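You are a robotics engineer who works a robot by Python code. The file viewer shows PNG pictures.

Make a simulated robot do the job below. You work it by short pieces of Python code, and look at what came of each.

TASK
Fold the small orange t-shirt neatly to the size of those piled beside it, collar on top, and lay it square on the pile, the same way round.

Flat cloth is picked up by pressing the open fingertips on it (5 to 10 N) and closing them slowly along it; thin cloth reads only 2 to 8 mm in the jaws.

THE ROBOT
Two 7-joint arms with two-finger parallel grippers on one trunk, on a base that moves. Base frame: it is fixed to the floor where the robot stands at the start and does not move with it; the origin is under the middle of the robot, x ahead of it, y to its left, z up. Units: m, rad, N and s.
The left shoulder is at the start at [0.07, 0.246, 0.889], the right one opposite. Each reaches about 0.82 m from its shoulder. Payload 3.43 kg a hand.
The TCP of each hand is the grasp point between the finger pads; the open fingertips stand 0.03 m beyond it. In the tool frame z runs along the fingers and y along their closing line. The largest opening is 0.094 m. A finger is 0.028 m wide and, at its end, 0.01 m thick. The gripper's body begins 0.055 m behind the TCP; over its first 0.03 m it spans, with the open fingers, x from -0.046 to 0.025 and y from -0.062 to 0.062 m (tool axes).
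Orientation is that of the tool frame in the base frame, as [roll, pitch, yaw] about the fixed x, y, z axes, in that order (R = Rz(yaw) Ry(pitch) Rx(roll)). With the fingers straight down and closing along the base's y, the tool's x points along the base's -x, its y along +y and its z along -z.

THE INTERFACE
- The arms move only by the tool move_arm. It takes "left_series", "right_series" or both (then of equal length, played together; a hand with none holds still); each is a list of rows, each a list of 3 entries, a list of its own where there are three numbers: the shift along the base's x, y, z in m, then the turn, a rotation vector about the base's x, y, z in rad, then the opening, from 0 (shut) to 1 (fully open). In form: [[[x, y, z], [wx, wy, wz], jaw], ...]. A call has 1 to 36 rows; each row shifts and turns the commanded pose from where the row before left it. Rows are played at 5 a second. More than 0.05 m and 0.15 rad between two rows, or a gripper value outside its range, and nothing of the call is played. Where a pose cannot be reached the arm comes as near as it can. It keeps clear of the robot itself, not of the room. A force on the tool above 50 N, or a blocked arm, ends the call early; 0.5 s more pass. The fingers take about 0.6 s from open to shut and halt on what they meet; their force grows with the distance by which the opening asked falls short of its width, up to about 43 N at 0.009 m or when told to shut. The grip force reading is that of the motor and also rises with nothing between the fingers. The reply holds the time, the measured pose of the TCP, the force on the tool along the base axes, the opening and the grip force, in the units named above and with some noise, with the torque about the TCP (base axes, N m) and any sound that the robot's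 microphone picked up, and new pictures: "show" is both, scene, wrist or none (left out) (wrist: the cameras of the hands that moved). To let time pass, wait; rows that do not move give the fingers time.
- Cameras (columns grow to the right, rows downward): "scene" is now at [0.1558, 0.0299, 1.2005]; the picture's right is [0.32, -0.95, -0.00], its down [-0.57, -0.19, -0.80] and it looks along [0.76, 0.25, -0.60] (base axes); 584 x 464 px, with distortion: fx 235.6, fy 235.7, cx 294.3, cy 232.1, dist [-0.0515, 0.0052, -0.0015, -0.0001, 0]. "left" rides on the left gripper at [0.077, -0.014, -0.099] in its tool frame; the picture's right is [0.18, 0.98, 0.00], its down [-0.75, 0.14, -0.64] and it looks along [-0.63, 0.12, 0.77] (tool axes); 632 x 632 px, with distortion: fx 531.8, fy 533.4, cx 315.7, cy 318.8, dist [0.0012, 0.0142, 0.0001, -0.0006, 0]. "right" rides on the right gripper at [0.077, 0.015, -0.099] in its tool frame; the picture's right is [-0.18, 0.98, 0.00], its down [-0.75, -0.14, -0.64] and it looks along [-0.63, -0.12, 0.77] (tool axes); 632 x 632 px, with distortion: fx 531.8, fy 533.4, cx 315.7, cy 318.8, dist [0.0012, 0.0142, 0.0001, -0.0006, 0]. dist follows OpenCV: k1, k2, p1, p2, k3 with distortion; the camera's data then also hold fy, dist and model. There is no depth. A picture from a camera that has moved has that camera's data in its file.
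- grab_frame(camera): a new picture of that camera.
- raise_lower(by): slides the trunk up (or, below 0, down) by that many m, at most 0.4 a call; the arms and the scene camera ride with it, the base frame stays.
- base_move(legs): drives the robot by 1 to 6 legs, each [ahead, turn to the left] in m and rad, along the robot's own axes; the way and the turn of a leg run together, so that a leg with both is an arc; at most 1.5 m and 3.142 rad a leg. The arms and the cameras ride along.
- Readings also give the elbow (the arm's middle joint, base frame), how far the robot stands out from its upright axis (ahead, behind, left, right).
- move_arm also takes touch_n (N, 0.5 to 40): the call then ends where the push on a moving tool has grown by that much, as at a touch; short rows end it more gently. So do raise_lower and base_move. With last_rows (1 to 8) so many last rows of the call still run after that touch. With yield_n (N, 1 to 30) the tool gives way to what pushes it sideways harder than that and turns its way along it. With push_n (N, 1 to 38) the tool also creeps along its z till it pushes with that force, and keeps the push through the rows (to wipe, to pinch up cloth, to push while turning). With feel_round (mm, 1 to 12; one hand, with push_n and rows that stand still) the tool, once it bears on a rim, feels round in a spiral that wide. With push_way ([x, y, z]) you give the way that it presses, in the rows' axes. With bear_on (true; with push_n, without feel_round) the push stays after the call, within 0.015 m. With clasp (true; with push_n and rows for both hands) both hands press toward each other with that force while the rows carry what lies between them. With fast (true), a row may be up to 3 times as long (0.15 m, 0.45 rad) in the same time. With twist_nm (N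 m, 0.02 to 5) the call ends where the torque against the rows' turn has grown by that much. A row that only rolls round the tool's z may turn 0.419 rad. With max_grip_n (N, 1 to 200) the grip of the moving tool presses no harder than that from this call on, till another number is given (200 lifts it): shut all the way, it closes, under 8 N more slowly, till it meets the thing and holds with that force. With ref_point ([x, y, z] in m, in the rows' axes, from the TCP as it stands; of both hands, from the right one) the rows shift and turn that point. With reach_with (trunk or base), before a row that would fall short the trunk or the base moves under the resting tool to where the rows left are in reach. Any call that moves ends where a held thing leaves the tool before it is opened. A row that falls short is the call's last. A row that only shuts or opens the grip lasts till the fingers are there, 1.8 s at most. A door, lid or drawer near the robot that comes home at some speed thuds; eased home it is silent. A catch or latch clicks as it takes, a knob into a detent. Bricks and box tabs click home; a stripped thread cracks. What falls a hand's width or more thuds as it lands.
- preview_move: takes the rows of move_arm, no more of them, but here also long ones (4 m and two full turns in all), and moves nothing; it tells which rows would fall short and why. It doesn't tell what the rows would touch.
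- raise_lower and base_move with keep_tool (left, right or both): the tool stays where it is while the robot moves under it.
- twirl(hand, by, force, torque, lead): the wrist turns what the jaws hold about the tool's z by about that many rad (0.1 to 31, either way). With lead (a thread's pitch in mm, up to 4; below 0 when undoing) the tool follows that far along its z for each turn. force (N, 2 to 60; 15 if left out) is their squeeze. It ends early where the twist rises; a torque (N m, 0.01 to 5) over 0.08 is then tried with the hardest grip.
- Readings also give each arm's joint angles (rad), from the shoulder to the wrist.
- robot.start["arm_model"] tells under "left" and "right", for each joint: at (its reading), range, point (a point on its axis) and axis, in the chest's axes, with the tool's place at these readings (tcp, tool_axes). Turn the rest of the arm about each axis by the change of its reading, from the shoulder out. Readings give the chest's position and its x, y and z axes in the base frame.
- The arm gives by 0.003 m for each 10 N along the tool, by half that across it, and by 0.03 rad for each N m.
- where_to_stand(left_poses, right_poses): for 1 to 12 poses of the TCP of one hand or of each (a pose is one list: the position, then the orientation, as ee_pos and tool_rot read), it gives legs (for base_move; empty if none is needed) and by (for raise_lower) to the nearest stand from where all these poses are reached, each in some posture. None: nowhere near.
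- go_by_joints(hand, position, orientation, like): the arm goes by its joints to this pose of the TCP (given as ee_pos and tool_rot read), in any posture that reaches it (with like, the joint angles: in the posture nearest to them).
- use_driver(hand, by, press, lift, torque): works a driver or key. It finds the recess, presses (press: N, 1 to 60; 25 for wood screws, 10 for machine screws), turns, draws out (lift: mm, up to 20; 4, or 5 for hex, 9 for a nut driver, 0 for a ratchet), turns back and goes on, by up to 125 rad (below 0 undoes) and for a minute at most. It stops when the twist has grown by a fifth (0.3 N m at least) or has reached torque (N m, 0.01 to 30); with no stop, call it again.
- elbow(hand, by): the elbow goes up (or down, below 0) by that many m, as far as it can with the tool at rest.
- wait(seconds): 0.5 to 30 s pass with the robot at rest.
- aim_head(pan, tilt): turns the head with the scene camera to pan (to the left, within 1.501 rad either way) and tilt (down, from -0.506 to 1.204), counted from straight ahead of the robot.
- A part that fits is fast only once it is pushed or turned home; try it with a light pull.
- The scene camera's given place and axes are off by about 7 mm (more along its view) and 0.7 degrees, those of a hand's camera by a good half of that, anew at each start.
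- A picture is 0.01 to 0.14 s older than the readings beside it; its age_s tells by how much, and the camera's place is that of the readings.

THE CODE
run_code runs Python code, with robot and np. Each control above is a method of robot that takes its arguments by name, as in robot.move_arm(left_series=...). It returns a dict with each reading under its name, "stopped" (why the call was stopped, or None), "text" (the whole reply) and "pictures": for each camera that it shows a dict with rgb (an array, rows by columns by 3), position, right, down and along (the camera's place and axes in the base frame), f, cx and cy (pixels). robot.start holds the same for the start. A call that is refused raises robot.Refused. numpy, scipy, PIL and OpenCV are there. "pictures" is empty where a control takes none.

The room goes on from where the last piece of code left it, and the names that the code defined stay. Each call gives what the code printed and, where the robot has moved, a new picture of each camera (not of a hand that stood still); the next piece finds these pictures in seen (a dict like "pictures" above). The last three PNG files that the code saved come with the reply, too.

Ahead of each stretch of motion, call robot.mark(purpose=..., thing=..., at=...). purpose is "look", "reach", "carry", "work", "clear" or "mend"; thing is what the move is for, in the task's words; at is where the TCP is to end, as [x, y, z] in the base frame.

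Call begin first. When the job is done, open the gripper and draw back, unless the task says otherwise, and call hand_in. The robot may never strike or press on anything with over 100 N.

Request:
begin()

```text
The code runs in /workdir/runs/start0.
clock: 0.0
left_ee_pos: [0.4423, 0.389, 1.1427]
left_tool_rot: [-3.142, 0.002, 3.138]
left_contact_force: [0.0, 0.0, 0.0]
left_ft_torque: [0.0, 0.0, 0.0]
left_grip_width: 0.094
left_finger_force: 0.1
left_joint angles: [2.916, 0.037, -0.469, 0.901, 2.093, 2.683, 1.576]
left_elbow: [0.16, 0.27, 1.164]
right_ee_pos: [0.2936, -0.0292, 1.0129]
right_tool_rot: [3.142, 0.0, -3.142]
right_contact_force: [0.0, 0.0, 0.0]
right_ft_torque: [0.0, 0.0, 0.0]
right_grip_width: 0.094
right_finger_force: 0.1
right_joint angles: [2.576, 0.459, 1.557, 1.801, 1.775, 2.187, -2.477]
right_elbow: [0.217, -0.348, 1.119]
trunk travel left (down, up): [-0.469, 0.371]
robot x, y, heading: [0.0021, -0.0021, 0.001]
stands out: [0.49, 0.27, 0.45, 0.41]
chest position: [0.0124, 0.0001, 0.891]
chest axes: [[0.9999, 0.0, -0.014], [0.0, 1.0, -0.0001], [0.014, 0.0001, 0.9999]]
head pan, tilt: [0.323, 0.635]
at 0 s; pictures: scene, right, left
```

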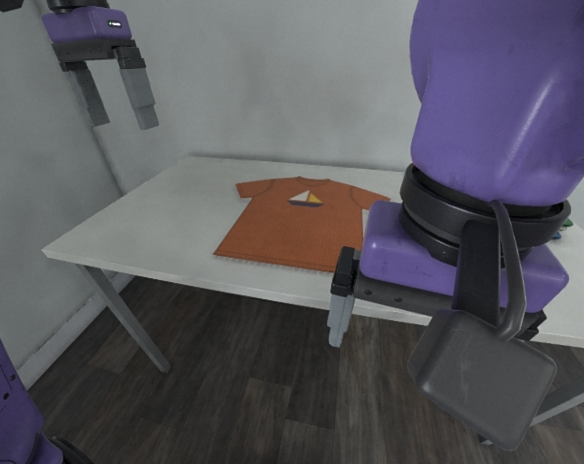

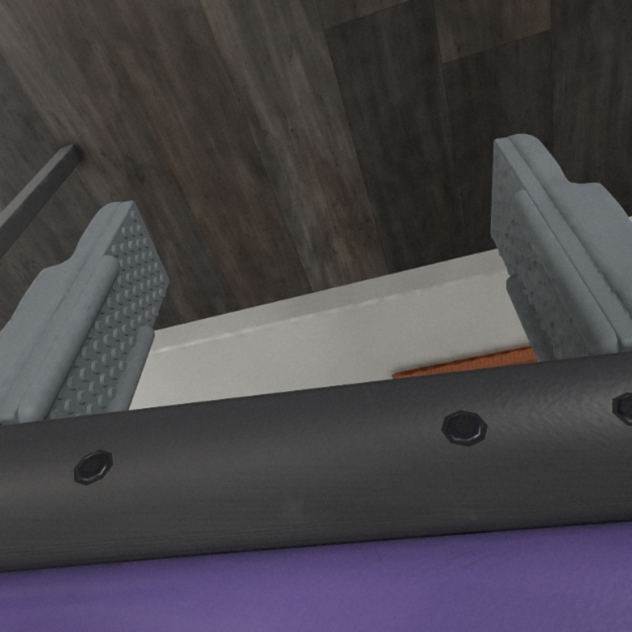

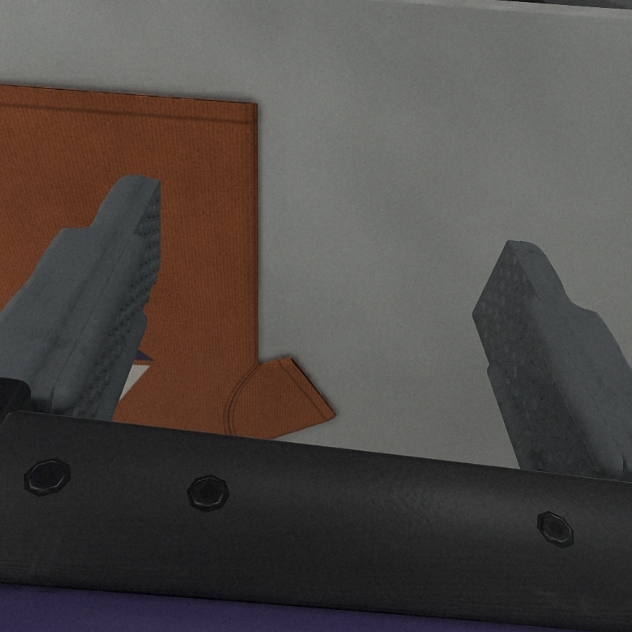

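```python
s=robot.start
print(s.keys())
for k,v in s['pictures'].items():
    print(k,{a:(b if a!='rgb' else b.shape) for a,b in v.items()})
print(s['arm_model'])
print(s['text'])
from PIL import Image
im=Image.fromarray(s['pictures']['scene']['rgb']).resize((584*2,464*2),Image.LANCZOS); im.save('s0.png')
```

```text
dict_keys(['stopped', 'text', 'clock', 'left_ee_pos', 'left_tool_rot', 'left_contact_force', 'left_ft_torque', 'left_grip_width', 'left_finger_force', 'left_joint angles', 'left_elbow', 'right_ee_pos', 'right_tool_rot', 'right_contact_force', 'right_ft_torque', 'right_grip_width', 'right_finger_force', 'right_joint angles', 'right_elbow', 'trunk travel left (down, up)', 'robot x, y, heading', 'stands out', 'chest position', 'chest axes', 'head pan, tilt', 'pictures', 'arm_model'])
scene {'position': array([0.1558, 0.0299, 1.2005]), 'right': array([ 0.3166, -0.9486, -0.0044]), 'down': array([-0.5743, -0.188 , -0.7968]), 'along': array([ 0.755 ,  0.2547, -0.6042]), 'f': 235.6, 'cx': 294.3, 'cy': 232.1, 'fy': 235.7, 'dist': array([-0.0515,  0.0052, -0.0015, -0.0001,  0.    ]), 'model': 'radial', 'age_s': 0.039, 'rgb': (464, 584, 3)}
right {'position': array([ 0.2163, -0.0146,  1.1122]), 'right': array([ 1.861e-01,  9.826e-01, -3.000e-04]), 'down': array([ 0.7535, -0.1426,  0.6419]), 'along': array([ 0.6306, -0.1197, -0.7668]), 'f': 531.8, 'cx': 315.7, 'cy': 318.8, 'fy': 533.4, 'dist': array([ 0.0012,  0.0142,  0.0001, -0.0006,  0.    ]), 'model': 'radial', 'age_s': 0.02, 'rgb': (632, 632, 3)}
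left {'position': array([0.365 , 0.3747, 1.2414]), 'right': array([-1.797e-01,  9.837e-01, -8.000e-04]), 'down': array([0.7529, 0.1381, 0.6435]), 'along': array([ 0.6331,  0.115 , -0.7655]), 'f': 531.8, 'cx': 315.7, 'cy': 318.8, 'fy': 533.4, 'dist': array([ 0.0012,  0.0142,  0.0001, -0.0006,  0.    ]), 'model': 'radial', 'age_s': 0.013, 'rgb': (632, 632, 3)}
{'left': {'at': [2.91557, 0.037, -0.4688, 0.90094, 2.09213, 2.68309, 1.57551], 'range': [[-1.15192, 2.96706], [-0.40143, 2.56563], [-2.56563, 2.56563], [0.03491, 2.51327], [-2.86234, 2.86234], [-2.86234, 2.86234], [-3.00197, 3.00197]], 'point': [[0.0576, 0.177, -0.0015], [0.0576, 0.2462, -0.0015], [0.0758, 0.2494, 0.0833], [0.1442, 0.2703, 0.2753], [0.22, 0.3032, 0.3496], [0.4045, 0.3889, 0.4512], [0.4062, 0.3889, 0.3962]], 'axis': [[0.0, -1.0, -0.0001], [-0.9776, 0.0, 0.2104], [-0.2102, -0.0369, -0.977], [-0.4487, 0.8915, 0.0629], [-0.8115, -0.3769, -0.4466], [-0.8805, 0.0071, 0.4739], [-0.0301, 0.0004, 0.9996]], 'slides': [False, False, False, False, False, False, False], 'tcp': [0.4102, 0.3888, 0.2612], 'tool_axes': [[-0.9996, 0.0032, -0.03], [0.0032, 1.0, -0.0003], [0.0301, -0.0004, -0.9996]]}, 'right': {'at': [2.57576, 0.45972, 1.55648, 1.80135, 1.77587, 2.18637, -2.47715], 'range': [[-1.15192, 2.96706], [-0.40143, 2.56563], [-2.56563, 2.56563], [0.03491, 2.51327], [-2.86234, 2.86234], [-2.86234, 2.86234], [-3.00197, 3.00197]], 'point': [[0.0576, -0.1771, -0.0016], [0.0576, -0.2464, -0.0016], [0.0984, -0.2849, 0.0647], [0.2009, -0.3483, 0.2304], [0.2301, -0.2508, 0.2748], [0.2599, -0.0293, 0.3172], [0.2615, -0.0294, 0.2622]], 'axis': [[0.0, -1.0, -0.0001], [0.8515, 0.0, -0.5243], [0.4699, -0.4438, 0.7631], [-0.8481, 0.0128, 0.5297], [0.131, 0.9738, 0.1861], [-0.5193, 0.682, -0.5151], [0.0278, -0.0004, -0.9996]],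 'slides': [False, False, False, False, False, False, False], 'tcp': [0.2652, -0.0294, 0.1272], 'tool_axes': [[-0.9996, 0.0008, -0.0278], [0.0008, 1.0, -0.0004], [0.0278, -0.0004, -0.9996]]}}
clock: 0.0
left_ee_pos: [0.4423, 0.389, 1.1427]
left_tool_rot: [-3.142, 0.002, 3.138]
left_contact_force: [0.0, 0.0, 0.0]
left_ft_torque: [0.0, 0.0, 0.0]
left_grip_width: 0.094
left_finger_force: 0.1
left_joint angles: [2.916, 0.037, -0.469, 0.901, 2.093, 2.683, 1.576]
left_elbow: [0.16, 0.27, 1.164]
right_ee_pos: [0.2936, -0.0292, 1.0129]
right_tool_rot: [3.142, 0.0, -3.142]
right_contact_force: [0.0, 0.0, 0.0]
right_ft_torque: [0.0, 0.0, 0.0]
right_grip_width: 0.094
right_finger_force: 0.1
right_joint angles: [2.576, 0.459, 1.557, 1.801, 1.775, 2.187, -2.477]
right_elbow: [0.217, -0.348, 1.119]
trunk travel left (down, up): [-0.469, 0.371]
robot x, y, heading: [0.0021, -0.0021, 0.001]
stands out: [0.49, 0.27, 0.45, 0.41]
chest position: [0.0124, 0.0001, 0.891]
chest axes: [[0.9999, 0.0, -0.014], [0.0, 1.0, -0.0001], [0.014, 0.0001, 0.9999]]
head pan, tilt: [0.323, 0.635]
at 0 s; pictures: s0.png
```

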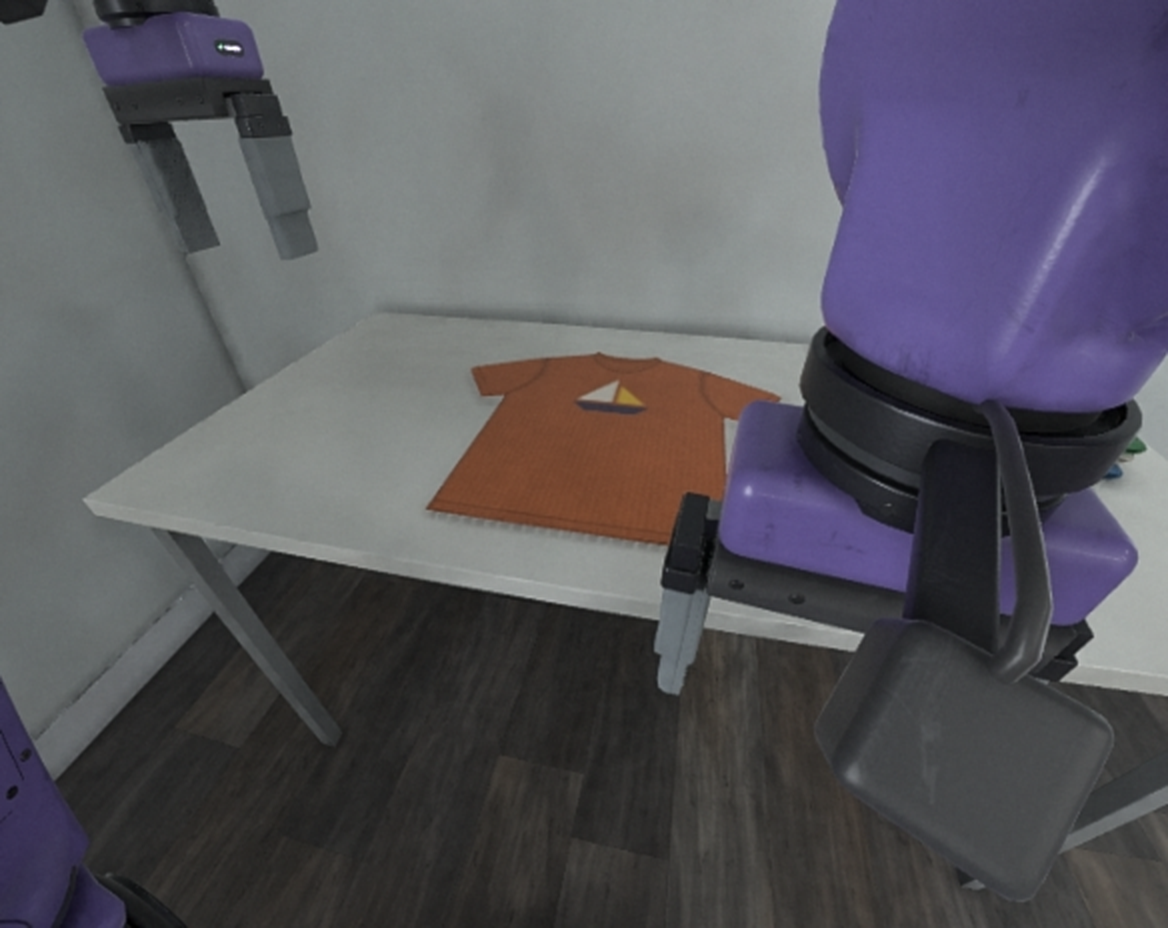

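```python
import cv2
def ray(p,uv):
    K=np.array([[p['f'],0,p['cx']],[0,p['fy'],p['cy']],[0,0,1]])
    n=cv2.undistortPointsIter(np.array(uv,float).reshape(-1,1,2),K,np.array(p['dist']),None,None,(3,50,1e-9)).reshape(-1,2)
    d=n[:,0:1]*p['right']+n[:,1:2]*p['down']+p['along']
    return d/np.linalg.norm(d,axis=1,keepdims=True)
def onz(p,uv,z):
    d=ray(p,uv); o=np.array(p['position'])
    return o+d*((z-o[2])/d[:,2:3])
def proj(p,X):
    X=np.array(X,float).reshape(-1,3)-p['position']
    c=np.stack([X@p['right'],X@p['down'],X@p['along']],1)
    K=np.array([[p['f'],0,p['cx']],[0,p['fy'],p['cy']],[0,0,1]])
    return cv2.projectPoints(c.reshape(-1,1,3),np.zeros(3),np.zeros(3),K,np.array(p['dist']))[0].reshape(-1,2)
def tri(obs):
    A=np.zeros((3,3));b=np.zeros(3)
    for p,uv in obs:
        d=ray(p,[uv])[0];M=np.eye(3)-np.outer(d,d);A+=M;b+=M@p['position']
    X=np.linalg.solve(A,b)
    return X,[np.round(proj(p,X)[0]-uv,1) for p,uv in obs]
P=s['pictures']
np.set_printoptions(precision=4,suppress=True,linewidth=160)
print(tri([(P['scene'],(213.3,254.3)),(P['left'],(257.5,103))]))
print(tri([(P['scene'],(235.7,184)),(P['left'],(336,417))]))
print(tri([(P['scene'],(240,197.5)),(P['left'],(292,357))]))
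print(tri([(P['scene'],(252,197.5)),(P['left'],(259,364))]))
def top(p,z,x0=0.3,x1=1.2,y0=-0.7,y1=0.7,res=0.001,grid=0.1):
    xs=np.arange(x1,x0,-res);ys=np.arange(y1,y0,-res)
    X,Y=np.meshgrid(xs,ys,indexing='ij')
    pts=np.stack([X.ravel(),Y.ravel(),np.full(X.size,z)],1)
    c=pts-p['position'];c=np.stack([c@p['right'],c@p['down'],c@p['along']],1)
    x=c[:,0]/c[:,2];y=c[:,1]/c[:,2];r2=x*x+y*y;k1,k2,p1,p2,k3=p['dist']
    f=1+k1*r2+k2*r2*r2
    u=p['f']*(x*f+2*p1*x*y+p2*(r2+2*x*x))+p['cx'];v=p['fy']*(y*f+p1*(r2+2*y*y)+2*p2*x*y)+p['cy']
    bad=(c[:,2]<0.02)|(r2>4);u[bad]=-10;v[bad]=-10
    im=cv2.remap(np.ascontiguousarray(p['rgb']),u.reshape(X.shape).astype('f4'),v.reshape(X.shape).astype('f4'),cv2.INTER_CUBIC)
    if grid:
        ov=im.copy()
        for gx in np.arange(np.ceil(x0/grid)*grid,x1,grid):
            r=int(round((x1-gx)/res));cv2.line(ov,(0,r),(im.shape[1],r),(0,255,255),1);cv2.putText(im,'%.2f'%gx,(2,r-2),0,0.4,(255,255,0),1);cv2.putText(ov,'%.2f'%gx,(2,r-2),0,0.4,(255,255,0),1)
        for gy in np.arange(np.ceil(y0/grid)*grid,y1,grid):
            cc=int(round((y1-gy)/res));cv2.line(ov,(cc,0),(cc,im.shape[0]),(0,255,255),1);cv2.putText(im,'%.2f'%gy,(cc+2,12),0,0.4,(255,255,0),1);cv2.putText(ov,'%.2f'%gy,(cc+2,12),0,0.4,(255,255,0),1)
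        im=cv2.addWeighted(im,0.7,ov,0.3,0)
    return im
def save(im,n): Image.fromarray(im).save(n)
```

```text
(array([0.507 , 0.3575, 0.8054]), [array([ 2.2, -1.7]), array([ 5., -7.])])
(array([0.8563, 0.4926, 0.8184]), [array([ 1. , -1.3]), array([ 2.7, -4.4])])
(array([0.7658, 0.4243, 0.8194]), [array([ 1.1, -1.3]), array([ 2.8, -4.3])])
(array([0.7869, 0.3903, 0.8147]), [array([ 1.1, -1.5]), array([ 3. , -4.7])])
at 0 s; pictures: none, as the robot has not moved
```

```python
save(top(P['scene'],0.81,y0=-0.7,y1=1.0,res=0.0015),'t0.png')
save(top(P['left'],0.81,y0=0.0,y1=0.8,res=0.001),'t1.png')
print(onz(P['scene'],[(42,250),(190,157),(560,343),(565,225),(555,237)],0.81))
```

```text
[[ 0.3599  0.8035  0.81  ]
 [ 1.0591  0.8689  0.81  ]
 [ 0.481  -0.3537  0.81  ]
 [ 0.9302 -0.5747  0.81  ]
 [ 0.8479 -0.5097  0.81  ]]
at 0 s; pictures: t0.png, t1.png
```

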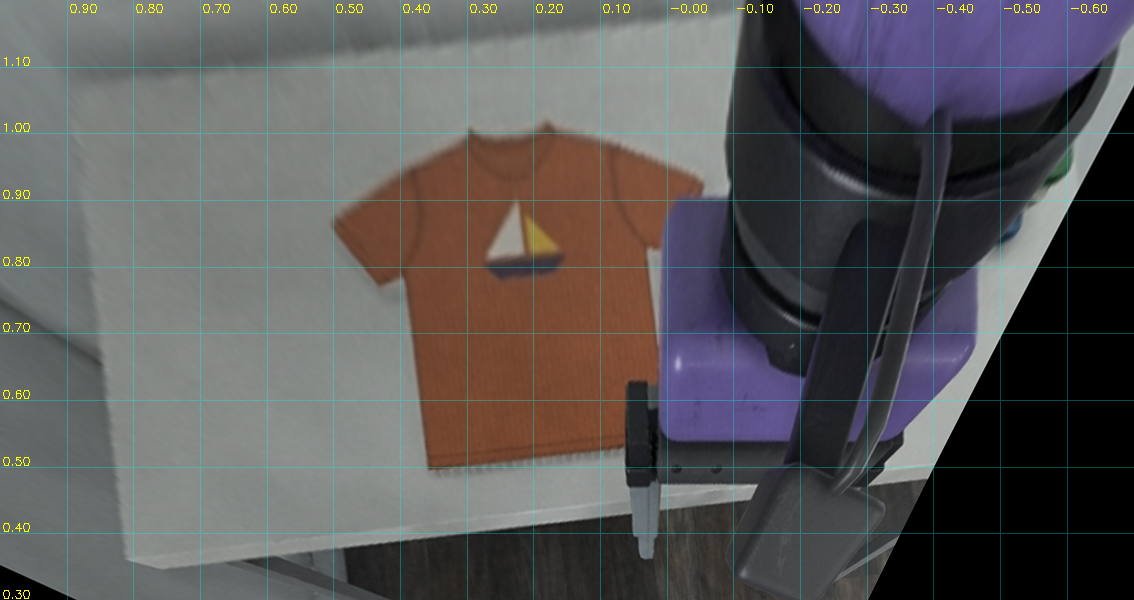

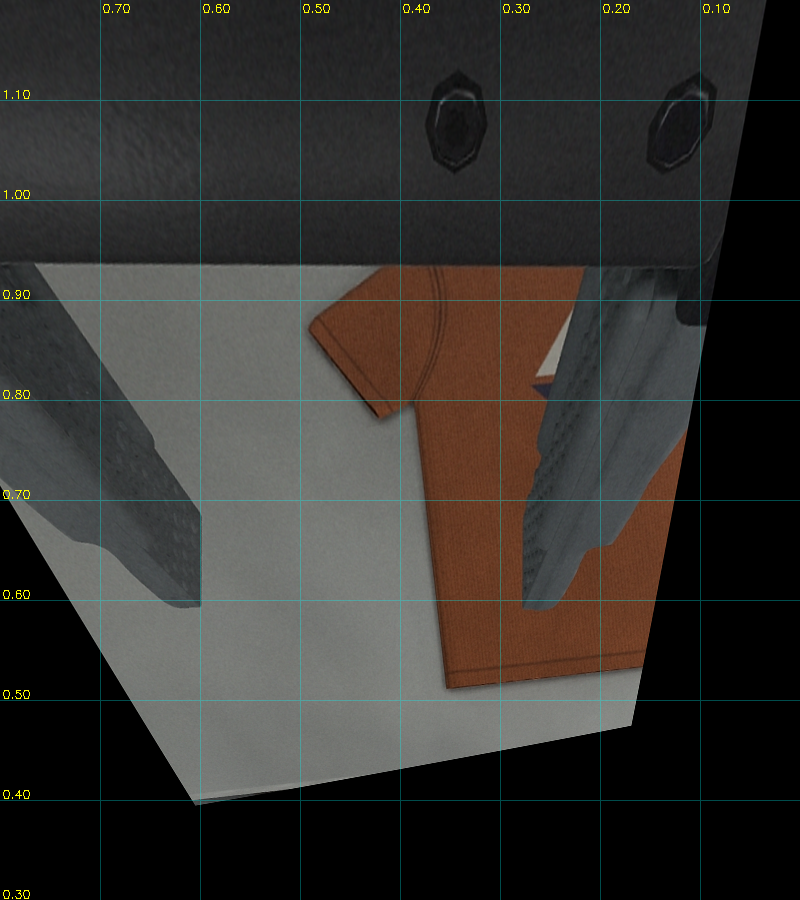

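```python
from scipy.spatial.transform import Rotation as Rot
last=dict(s)
def upd(r):
    global last
    last=r
    return r
def pose(h,r=None):
    r=r or last
    return np.array(r[h+'_ee_pos']),Rot.from_euler('xyz',r[h+'_tool_rot'])
def brief(r):
    print('t',r.get('clock'),'stopped',r['stopped'])
    for h in('left','right'):
        print(h,r[h+'_ee_pos'],r[h+'_tool_rot'],'F',r[h+'_contact_force'],'w',r[h+'_grip_width'],'f',r[h+'_finger_force'])
p,R=pose('right')
tgt=np.array([0.42,-0.37,1.14])
n=9
robot.mark(purpose='look',thing='pile of folded t-shirts',at=list(tgt))
r=upd(robot.move_arm(right_series=[[list((tgt-p)/n),[0,0,0],1.0]]*n,show='wrist'))
brief(r);R1=r['pictures']['right']
r=upd(robot.aim_head(pan=-0.05,tilt=0.62));S1=r['pictures']['scene']
print(r['text'])
save(top(S1,0.81,y0=-0.8,y1=0.7,res=0.00125,x1=1.25),'t0.png')
save(top(R1,0.81,y0=-0.8,y1=0.1,res=0.001),'t1.png')
```

```text
t 2.4 stopped None
left [0.4421, 0.3887, 1.1427] [-3.14, 0.0, 3.138] F [0.3, 0.1, 0.9] w 0.094 f 0.1
right [0.3349, -0.1439, 1.0548] [3.135, 0.007, 3.131] F [-0.1, 0.6, -0.4] w 0.094 f 0.1
clock: 3.6
left_ee_pos: [0.4421, 0.3887, 1.1427]
left_tool_rot: [-3.14, 0.0, 3.138]
left_contact_force: [0.3, -0.2, 1.0]
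left_ft_torque: [0.03, 0.04, -0.01]
left_grip_width: 0.094
left_finger_force: 0.0
left_joint angles: [2.915, 0.037, -0.468, 0.901, 2.089, 2.688, 1.573]
left_elbow: [0.161, 0.27, 1.164]
right_ee_pos: [0.3346, -0.1439, 1.0547]
right_tool_rot: [3.135, 0.007, 3.133]
right_contact_force: [0.3, 0.7, -0.6]
right_ft_torque: [-0.1, 0.03, -0.01]
right_grip_width: 0.094
right_finger_force: 0.1
right_joint angles: [2.658, 0.719, 1.429, 1.754, 1.478, 2.543, -2.983]
right_elbow: [0.184, -0.415, 1.097]
trunk travel left (down, up): [-0.469, 0.371]
robot x, y, heading: [0.0021, -0.0021, 0.001]
stands out: [0.49, 0.27, 0.45, 0.48]
chest position: [0.0124, -0.0, 0.8909]
chest axes: [[0.9999, 0.0, -0.014], [0.0, 1.0, 0.0], [0.014, 0.0, 0.9999]]
head pan, tilt: [-0.052, 0.62]
at 4 s; pictures: scene, right, t0.png, t1.png
```

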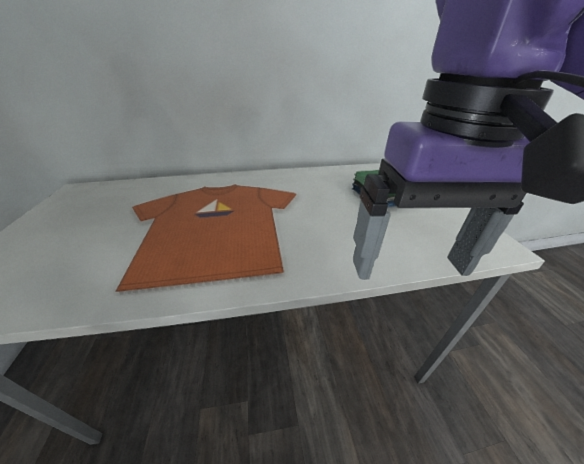

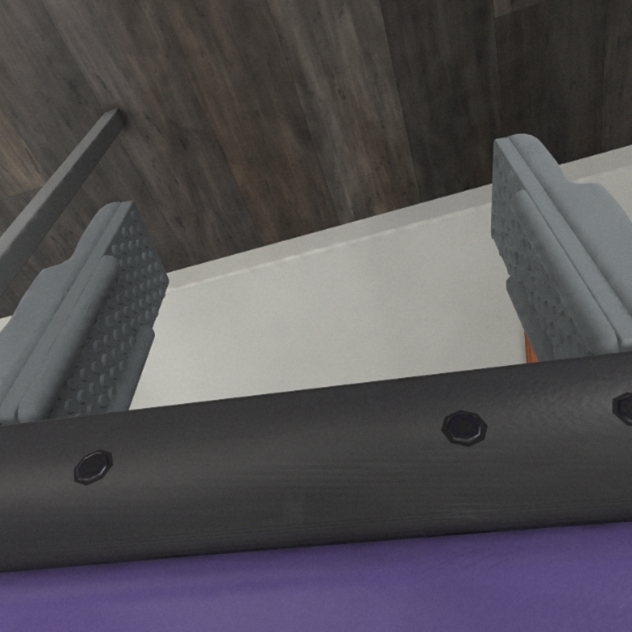

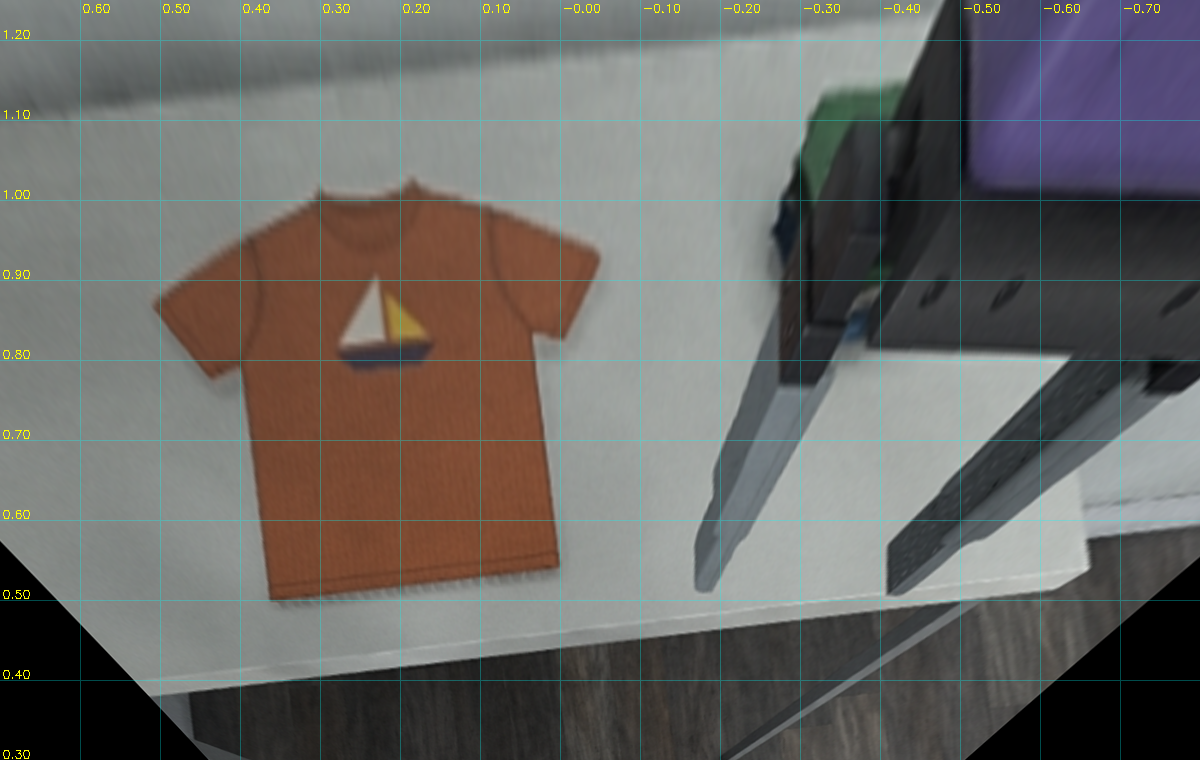

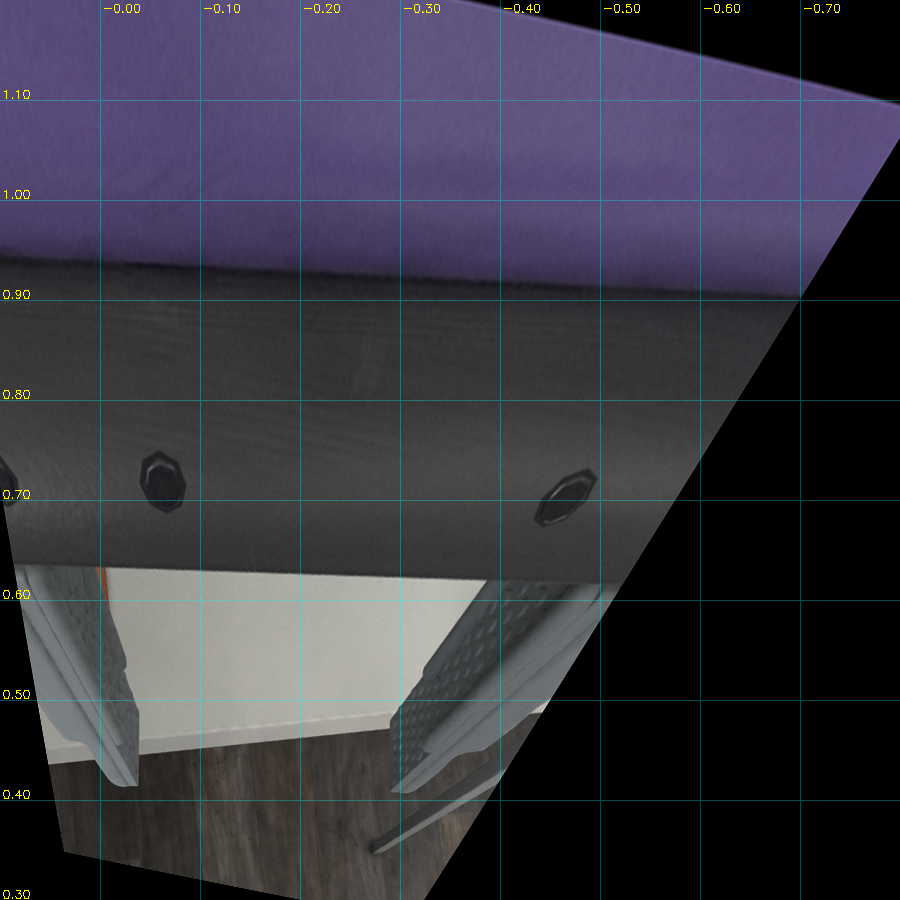

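```python
AM=s['arm_model']
def fk(h,q,full=False):
    m=AM[h];T=np.eye(4);pts=[];axs=[]
    for i in range(7):
        a=np.array(m['axis'][i]);a/=np.linalg.norm(a);p=np.array(m['point'][i])
        pts.append(T[:3,:3]@p+T[:3,3]);axs.append(T[:3,:3]@a)
        Ri=Rot.from_rotvec(a*(q[i]-m['at'][i])).as_matrix()
        Ti=np.eye(4);Ti[:3,:3]=Ri;Ti[:3,3]=p-Ri@p
        T=T@Ti
    tcp=T[:3,:3]@np.array(m['tcp'])+T[:3,3];Rm=T[:3,:3]@np.array(m['tool_axes']).T
    return (tcp,Rm,np.array(pts),np.array(axs)) if full else (tcp,Rm)
def chest(r=None):
    r=r or last
    return np.array(r['chest position']),np.array(r['chest axes']).T
for h in('left','right'):
    t,Rm=fk(h,last[h+'_joint angles']);c,C=chest()
    print(c+C@t,Rot.from_matrix(C@Rm).as_euler('xyz'),last[h+'_ee_pos'])
    t,Rm,pts,axs=fk(h,[0]*7,True);print(t,'\n',Rm,'\n',pts,'\n',axs)
p,R=pose('right')
for d,w in [((0.09,-0.23,0.08),(0,0,-0.6)),((0.09,-0.23,0.08),(0,0,0.6)),((0.2,-0.2,0.08),(0,0,0)),((0.0,-0.25,-0.1),(0,0,-0.8))]:
    print(d,w,robot.preview_move(right_series=[[list(d),list(w),1.0]])['text'])
```

```text
[0.4262 0.3883 1.1461] [-3.1393  0.0143  3.1389] [0.4421, 0.3887, 1.1427]
[ 0.0689  0.2462 -0.8155] 
 [[-1.      0.0001  0.0139]
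 [ 0.0001  1.      0.    ]
 [-0.0138  0.     -1.    ]] 
 [[ 0.0576  0.177  -0.0015]
 [ 0.0576  0.2462 -0.0015]
 [ 0.0589  0.2462 -0.0883]
 [ 0.032   0.2462 -0.2914]
 [ 0.0632  0.2462 -0.3981]
 [ 0.0664  0.2462 -0.6254]
 [ 0.0671  0.2462 -0.6804]] 
 [[ 0.     -1.     -0.0001]
 [ 0.9999  0.      0.014 ]
 [-0.0141 -0.0001  0.9999]
 [ 0.      1.      0.0001]
 [-0.014  -0.      0.9999]
 [-0.0071 -0.8659  0.5001]
 [-0.0139 -0.      0.9999]]
[ 0.3199 -0.144   1.0564] [3.1356 0.0205 3.132 ] [0.3346, -0.1439, 1.0547]
[ 0.0687 -0.2461 -0.8157] 
 [[-0.9999 -0.0001  0.0138]
 [-0.0001  1.      0.0001]
 [-0.0138  0.     -0.9999]] 
 [[ 0.0576 -0.1771 -0.0016]
 [ 0.0576 -0.2464 -0.0016]
 [ 0.0588 -0.2463 -0.0885]
 [ 0.032  -0.2463 -0.2916]
 [ 0.0631 -0.2463 -0.3982]
 [ 0.0662 -0.2462 -0.6257]
 [ 0.0669 -0.2461 -0.6807]] 
 [[ 0.     -1.     -0.0001]
 [-0.9999 -0.0001 -0.0139]
 [ 0.0139  0.0001 -0.9999]
 [-0.      1.      0.0001]
 [ 0.0138  0.     -0.9999]
 [ 0.007  -0.8659 -0.5002]
 [ 0.0138  0.0001 -0.9999]]
(0.09, -0.23, 0.08) (0, 0, -0.6) right hand would fall short: row 1 (row 1: joint 7 at its end (1 is at the shoulder); short by 0.248 m and 0.576 rad; another posture of the arm reaches the last pose; with reach_with the robot looks for a place from which the rows are in reach)
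(0.09, -0.23, 0.08) (0, 0, 0.6) right hand would fall short: row 1 (row 1: joint 7 at its end (1 is at the shoulder); short by 0.257 m and 0.593 rad; another posture of the arm reaches the last pose; with reach_with the robot looks for a place from which the rows are in reach)
(0.2, -0.2, 0.08) (0, 0, 0) right hand would fall short: row 1 (row 1: joint 7 at its end (1 is at the shoulder); short by 0.289 m and 0.0 rad; the last pose is in reach with the trunk moved by 0.1 m; with reach_with the robot looks for a place from which the rows are in reach)
(0.0, -0.25, -0.1) (0, 0, -0.8) right hand would fall short: row 1 (row 1: joint 1, 7 at its end (1 is at the shoulder); short by 0.064 m and 0.192 rad; the last pose is in reach with the trunk moved by 0.1 m; with reach_with the robot looks for a place from which the rows are in reach)
at 4 s; pictures: scene
```

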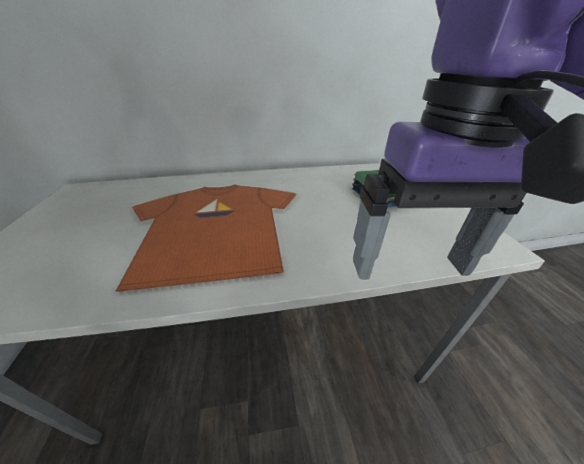

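```python
TILT=Rot.from_rotvec([0,0.014,0]).as_matrix()
def frame(base=(0,0,0),dz=0.0):
    Rz=Rot.from_rotvec([0,0,base[2]]).as_matrix()
    C=np.array(s['chest axes']).T
    c=np.array(s['chest position'])+[0,0,dz]
    return np.array([base[0],base[1],0])+Rz@TILT@c, Rz@TILT@C
def fkw(h,q,fr):
    t,Rm,pts,axs=fk(h,q,True);c,C=fr
    return c+C@t,C@Rm,pts@C.T+c,axs@C.T
LIM=np.array(AM['left']['range'])
def ik_step(h,q,p,Rt,fr,it=30,bias=0.02):
    q=np.array(q,float)
    for k in range(it):
        t,Rm,pts,axs=fkw(h,q,fr)
        e=np.r_[p-t,0.3*Rot.from_matrix(Rt@Rm.T).as_rotvec()]
        J=np.r_[np.cross(axs,t-pts).T,0.3*axs.T]
        Ji=J.T@np.linalg.inv(J@J.T+1e-4*np.eye(6))
        mid=LIM.mean(1);half=(LIM[:,1]-LIM[:,0])/2
        g=-((q-mid)/half)**5/half
        dq=Ji@e+(np.eye(7)-Ji@J)@g*(bias if k<it-5 else 0)
        m=np.abs(dq).max()
        if m>0.3:dq*=0.3/m
        q=np.clip(q+dq,LIM[:,0]+0.02,LIM[:,1]-0.02)
    t,Rm,pts,axs=fkw(h,q,fr)
    return q,np.linalg.norm(p-t),np.linalg.norm(Rot.from_matrix(Rt@Rm.T).as_rotvec()),pts[3]
for h in('left','right'):
    q=last[h+'_joint angles'];p,R=pose(h)
    print(fkw(h,q,frame())[0],p)
    for dz in np.arange(0,0.371,0.05):
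        q,e,er,el=ik_step(h,q,p,R.as_matrix(),frame(dz=dz),bias=0.005)
        print(h,round(dz,2),q.round(2),round(e,4),round(er,3),el.round(2))
```

```text
[0.4422 0.3884 1.1401] [0.4421 0.3887 1.1427]
left 0.0 [ 2.91  0.04 -0.47  0.88  2.06  2.72  1.54] 0.0 0.0 [0.18 0.27 1.16]
left 0.05 [ 2.95 -0.08 -0.57  1.18  2.46  2.32  1.77] 0.0051 0.012 [0.17 0.24 1.22]
left 0.1 [ 2.95 -0.18 -0.65  1.39  2.7   2.09  1.84] 0.0017 0.004 [0.17 0.21 1.26]
left 0.15 [ 2.95 -0.22 -0.65  1.57  2.84  1.88  1.91] 0.0016 0.006 [0.17 0.2  1.31]
left 0.2 [ 2.95 -0.16 -0.54  1.71  2.84  1.65  2.07] 0.0173 0.065 [0.17 0.22 1.36]
left 0.25 [ 2.95 -0.07 -0.46  1.82  2.84  1.45  2.22] 0.022 0.076 [0.17 0.24 1.42]
left 0.3 [ 2.95  0.01 -0.41  1.91  2.84  1.26  2.36] 0.0145 0.046 [0.17 0.26 1.46]
left 0.35 [ 2.93  0.1  -0.37  1.98  2.84  1.08  2.48] 0.0 0.0 [0.18 0.29 1.51]
[ 0.3346 -0.1439  1.0519] [ 0.3346 -0.1439  1.0547]
right 0.0 [ 2.67  0.71  1.41  1.74  1.49  2.54 -2.98] 0.0 0.011 [ 0.2  -0.41  1.1 ]
right 0.05 [ 2.55  0.8   1.48  1.92  1.53  2.39 -2.81] 0.0 0.0 [ 0.21 -0.43  1.12]
right 0.1 [ 2.45  0.86  1.5   2.07  1.54  2.25 -2.66] 0.0 0.0 [ 0.22 -0.45  1.15]
right 0.15 [ 2.36  0.91  1.49  2.2   1.53  2.12 -2.54] 0.0 0.0 [ 0.23 -0.46  1.18]
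right 0.2 [ 2.26  0.95  1.46  2.3   1.49  2.   -2.44] 0.0 0.0 [ 0.24 -0.46  1.21]
right 0.25 [ 2.17  0.97  1.4   2.39  1.42  1.88 -2.35] 0.0 0.0 [ 0.24 -0.47  1.24]
right 0.3 [ 2.08  0.98  1.32  2.44  1.32  1.76 -2.26] 0.0 0.0 [ 0.25 -0.47  1.27]
right 0.35 [ 1.98  0.97  1.23  2.47  1.2   1.66 -2.18] 0.0 0.0 [ 0.26 -0.47  1.3 ]
at 4 s; pictures: none, as the robot has not moved
```

```python
robot.mark(purpose='look',thing='pile of folded t-shirts',at=list(pose('right')[0]))
r=upd(robot.raise_lower(by=0.3,keep_tool='right'));print(r['text'])
r=upd(robot.aim_head(pan=-0.05,tilt=0.8));S2=r['pictures']['scene']
save(top(S2,0.81,y0=-0.8,y1=0.7,res=0.00125,x1=1.25),'t0.png')
```

```text
clock: 8.6
left_ee_pos: [0.4426, 0.3887, 1.4421]
left_tool_rot: [-3.14, 0.0, 3.138]
left_contact_force: [-0.1, 0.0, -0.3]
left_ft_torque: [-0.01, -0.02, -0.02]
left_grip_width: 0.094
left_finger_force: 0.1
left_joint angles: [2.932, 0.03, -0.473, 0.929, 2.108, 2.663, 1.588]
left_elbow: [0.156, 0.269, 1.466]
right_ee_pos: [0.3342, -0.144, 1.0537]
right_tool_rot: [3.135, 0.005, 3.133]
right_contact_force: [-0.1, -0.2, 0.3]
right_ft_torque: [0.05, -0.04, -0.02]
right_grip_width: 0.094
right_finger_force: 0.0
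right_joint angles: [2.068, 0.981, 1.316, 2.447, 1.309, 1.758, -2.257]
right_elbow: [0.236, -0.471, 1.271]
trunk travel left (down, up): [-0.769, 0.071]
robot x, y, heading: [0.0021, -0.0021, 0.001]
stands out: [0.49, 0.27, 0.45, 0.54]
chest position: [0.0167, -0.0, 1.1913]
chest axes: [[0.9999, 0.0, -0.0141], [0.0, 1.0, 0.0], [0.0141, 0.0, 0.9999]]
head pan, tilt: [-0.052, 0.62]
at 10 s; pictures: scene, left, t0.png
```

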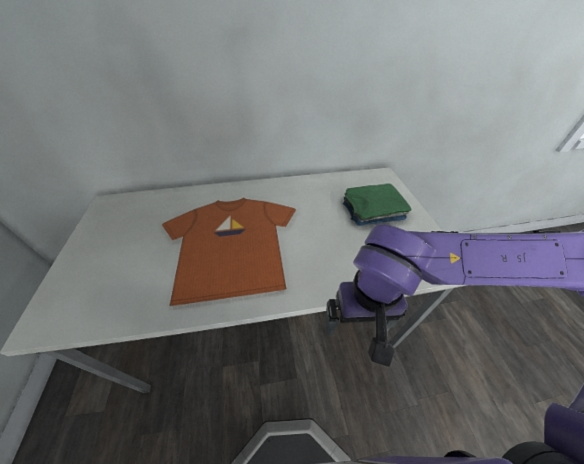

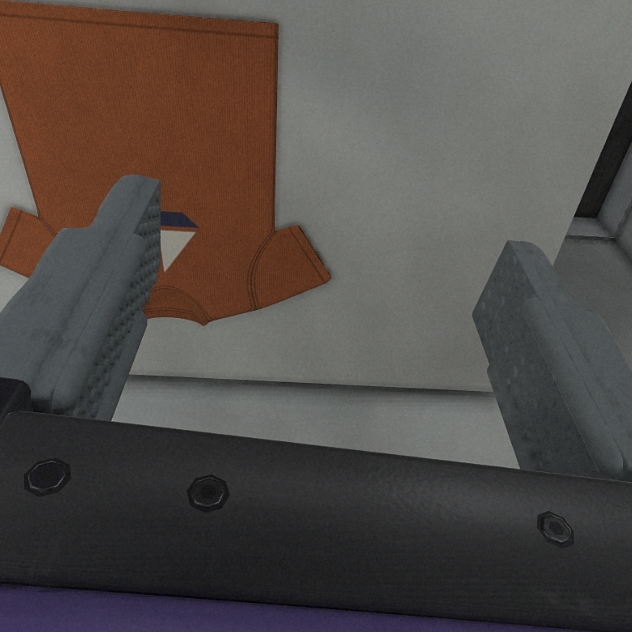

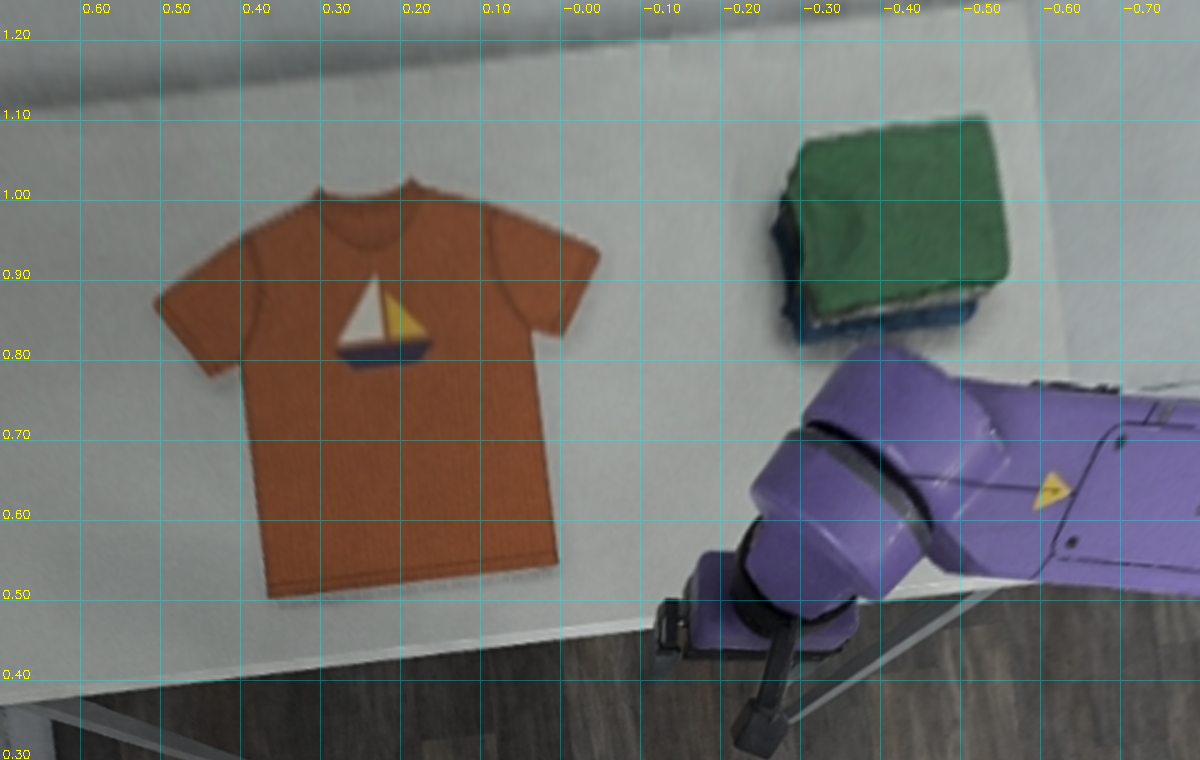

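```python
def avg(cam,n=8):
    ims=[]
    for i in range(n):
        r=robot.grab_frame(camera=cam);p=r['pictures'][cam];ims.append(p['rgb'].astype(float))
    p=dict(p);p['rgb']=np.clip(np.mean(ims,0)+0.5,0,255).astype('uint8');return p
S2=avg('scene',10);L2=avg('left',4)
def crop(p,u0,v0,u1,v1,k,gain=1.0):
    im=np.clip(p['rgb'][v0:v1,u0:u1].astype(float)*gain,0,255).astype('uint8')
    return cv2.resize(im,None,fx=k,fy=k,interpolation=cv2.INTER_CUBIC)
save(crop(S2,330,170,430,240,10,1.5),'c0.png')
save(crop(S2,150,185,310,315,6,1.3),'c1.png')
save(crop(L2,130,190,350,340,5,1.8),'c2.png')
```

```text
at 10 s; pictures: c0.png, c1.png, c2.png
```

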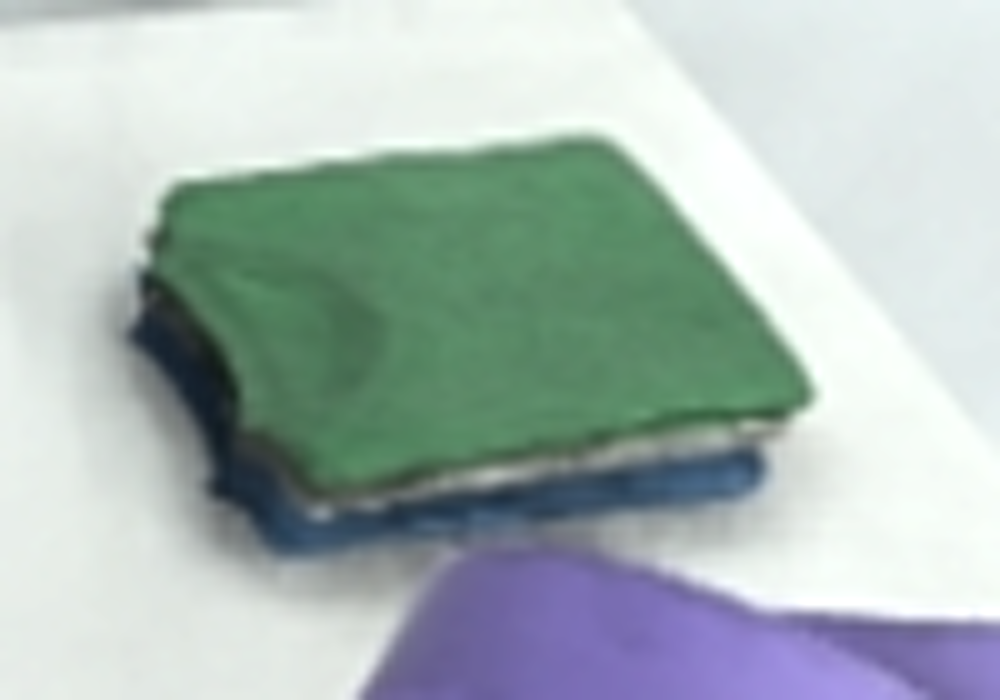

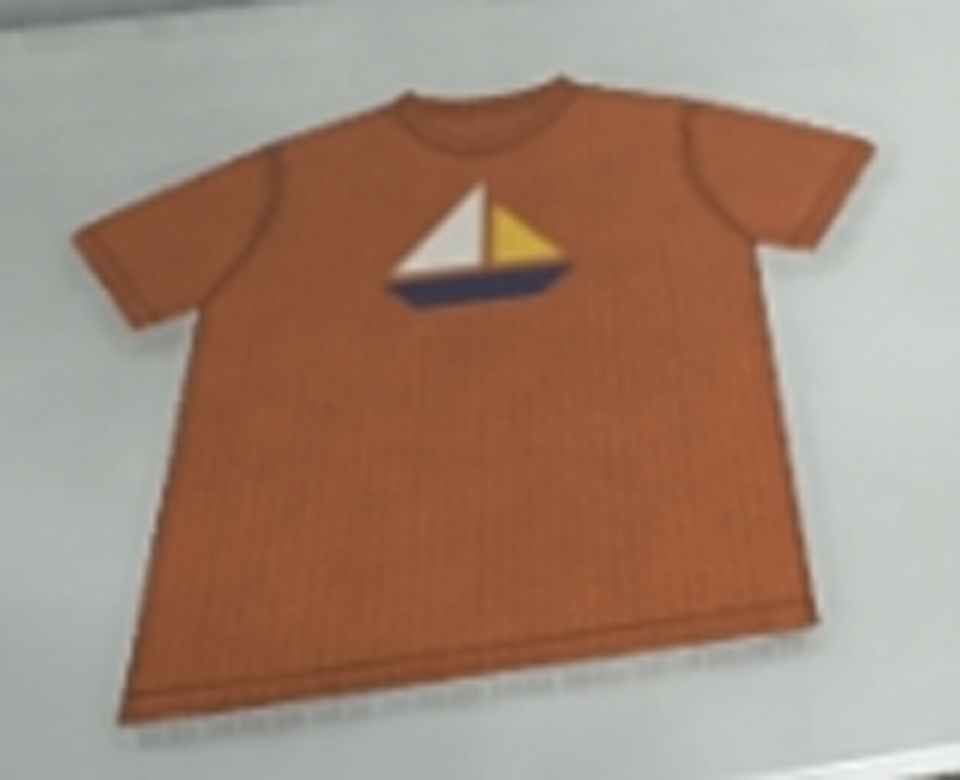

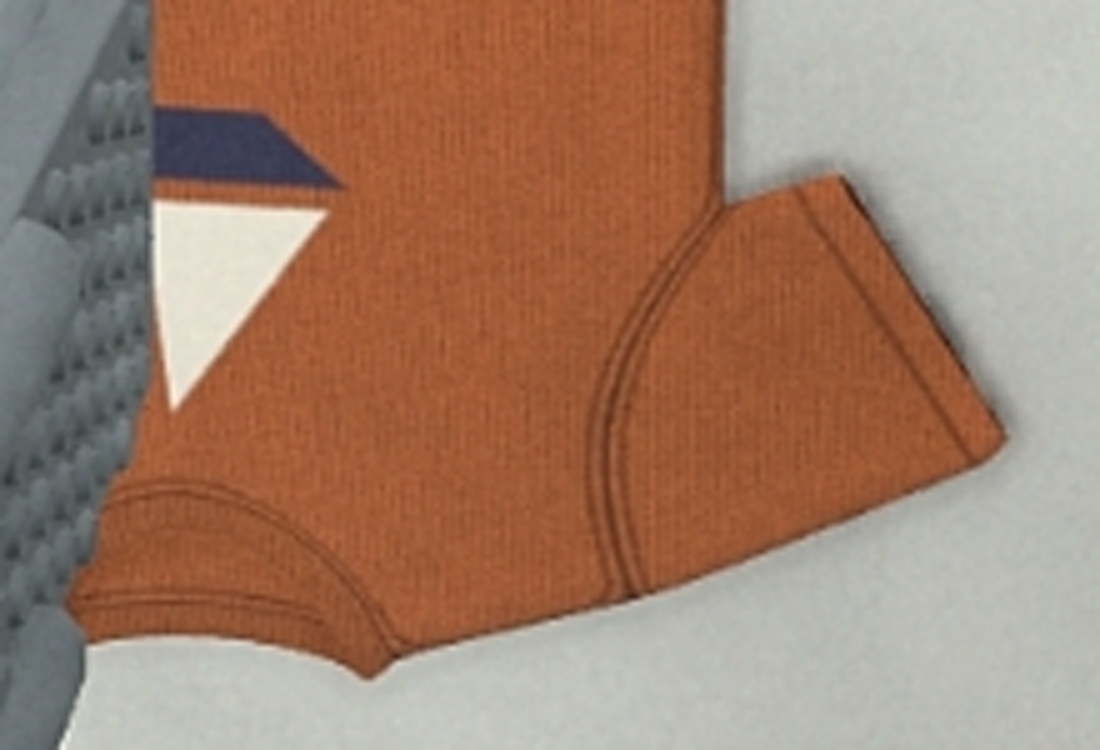

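```python
def cz(pt,u0,v0,k): return (u0+(pt[0]+.5)/k-.5, v0+(pt[1]+.5)/k-.5)
sp=dict(hemL=(119,723),hemR=(818,623),pitL=(200,310),lowL=(137,329),tipL=(72,238),shL=(280,143),nkL=(410,92),nkR=(563,75),shR=(692,100),tipR=(877,146),lowR=(813,249),pitR=(757,243),sail=(483,180),sailL=(390,277))
sp={k:cz(v,150,185,6) for k,v in sp.items()}
lp=dict(sail=(172,412),sailL=(330,211),pitL=(724,206),lowL=(840,175),tipL=(1005,438),shL=(630,597),nkL=(370,680))
lp={k:cz(v,130,190,5) for k,v in lp.items()};lp['hemL']=(277.3,24)
l0=dict(hemL=(257.5,103),tipL=(336,417),lowL=(292,357),pitL=(259,364))
s0=dict(hemL=(213.3,254.3),tipL=(235.7,184),lowL=(240,197.5),pitL=(252,197.5))
for k in l0:
    print(k,'LL',tri([(L2,lp[k]),(P['left'],l0[k])])[0],'SS',tri([(S2,sp[k]),(P['scene'],s0[k])])[0])
for z in (0.80,0.81):
  print(z)
  for k in sp:
    print(k,onz(S2,[sp[k]],z)[0],onz(L2,[lp[k]],z)[0] if k in lp else '')
print('table',onz(S2,[(0,352),(97,195),(388,167),(300,310),(150,332)],0.805),onz(S1,[(544,261),(67,184)],0.805))
print('base',onz(S2,[(265,422),(310,420),(232,462),(350,460)],0.3))
pp=dict(fl=(175,188),fr=(605,133),nr=(815,395),nl=(310,492),c1=(150,270),c2=(243,425))
for z in (0.85,0.86):
  print(z,{k:onz(S2,[cz(v,330,170,10)],z)[0][:2] for k,v in pp.items()})
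print('bottom',onz(S2,[cz(v,330,170,10) for v in [(280,552),(762,488),(130,335),(210,490)]],0.812))
```

```text
hemL LL [0.52   0.3529 0.7849] SS [0.517  0.3774 0.7849]
tipL LL [0.8727 0.4923 0.812 ] SS [0.8785 0.5148 0.7996]
lowL LL [0.7894 0.4231 0.8022] SS [0.7901 0.4448 0.7984]
pitL LL [0.8071 0.3879 0.8024] SS [0.8093 0.4088 0.7943]
0.8
hemL [0.5085 0.3703 0.8   ] [0.5169 0.353  0.8   ]
hemR [0.5521 0.0021 0.8   ] 
pitL [0.8039 0.4057 0.8   ] [0.8086 0.3876 0.8   ]
lowL [0.7887 0.4434 0.8   ] [0.7908 0.4223 0.8   ]
tipL [0.8775 0.5162 0.8   ] [0.8812 0.4937 0.8   ]
shL [0.9716 0.3915 0.8   ] [0.9736 0.3754 0.8   ]
nkL [1.0267 0.304  0.8   ] [1.0298 0.2856 0.8   ]
nkR [1.0411 0.1875 0.8   ] 
shR [1.005  0.0858 0.8   ] 
tipR [ 0.9446 -0.0522  0.8   ] 
lowR [ 0.8402 -0.0024  0.8   ] 
pitR [0.8479 0.0358 0.8   ] 
sail [0.9224 0.2335 0.8   ] [0.9215 0.2141 0.8   ]
sailL [0.8281 0.2836 0.8   ] [0.8332 0.2639 0.8   ]
0.81
hemL [0.5033 0.3648 0.81  ] [0.5148 0.3533 0.81  ]
hemR [0.5463 0.002  0.81  ] 
pitL [0.7944 0.3998 0.81  ] [0.8026 0.3874 0.81  ]
lowL [0.7795 0.4369 0.81  ] [0.7851 0.4216 0.81  ]
tipL [0.867  0.5086 0.81  ] [0.8742 0.4921 0.81  ]
shL [0.9597 0.3857 0.81  ] [0.9654 0.3753 0.81  ]
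nkL [1.014  0.2995 0.81  ] [1.0208 0.2868 0.81  ]
nkR [1.0283 0.1847 0.81  ] 
shR [0.9927 0.0845 0.81  ] 
tipR [ 0.9331 -0.0515  0.81  ] 
lowR [ 0.8302 -0.0025  0.81  ] 
pitR [0.8379 0.0353 0.81  ] 
sail [0.9112 0.23   0.81  ] [0.914  0.2163 0.81  ]
sailL [0.8183 0.2794 0.81  ] [0.8269 0.2654 0.81  ]
table [[ 0.3702  0.8238  0.805 ]
 [ 1.0949  0.9084  0.805 ]
 [ 1.2614 -0.575   0.805 ]
 [ 0.4727 -0.0387  0.805 ]
 [ 0.4225  0.4001  0.805 ]] [[ 0.5417 -0.6662  0.805 ]
 [ 1.0885  0.9045  0.805 ]]
base [[ 0.234   0.1085  0.3   ]
 [ 0.2316 -0.0725  0.3   ]
 [ 0.1153  0.2281  0.3   ]
 [ 0.0987 -0.2099  0.3   ]]
0.85 {'fl': array([ 1.0167, -0.2885]), 'fr': array([ 1.0508, -0.5008]), 'nr': array([ 0.8632, -0.527 ]), 'nl': array([ 0.8159, -0.3006]), 'c1': array([ 0.9581, -0.2652]), 'c2': array([ 0.8563, -0.2829])}
0.86 {'fl': array([ 1.0031, -0.2841]), 'fr': array([ 1.0367, -0.4929]), 'nr': array([ 0.8521, -0.5187]), 'nl': array([ 0.8055, -0.2959]), 'c1': array([ 0.9455, -0.2611]), 'c2': array([ 0.8453, -0.2786])}
bottom [[ 0.8208 -0.2972  0.812 ]
 [ 0.8481 -0.5115  0.812 ]
 [ 0.9601 -0.2625  0.812 ]
 [ 0.8586 -0.2765  0.812 ]]
at 10 s; pictures: none, as the robot has not moved
```

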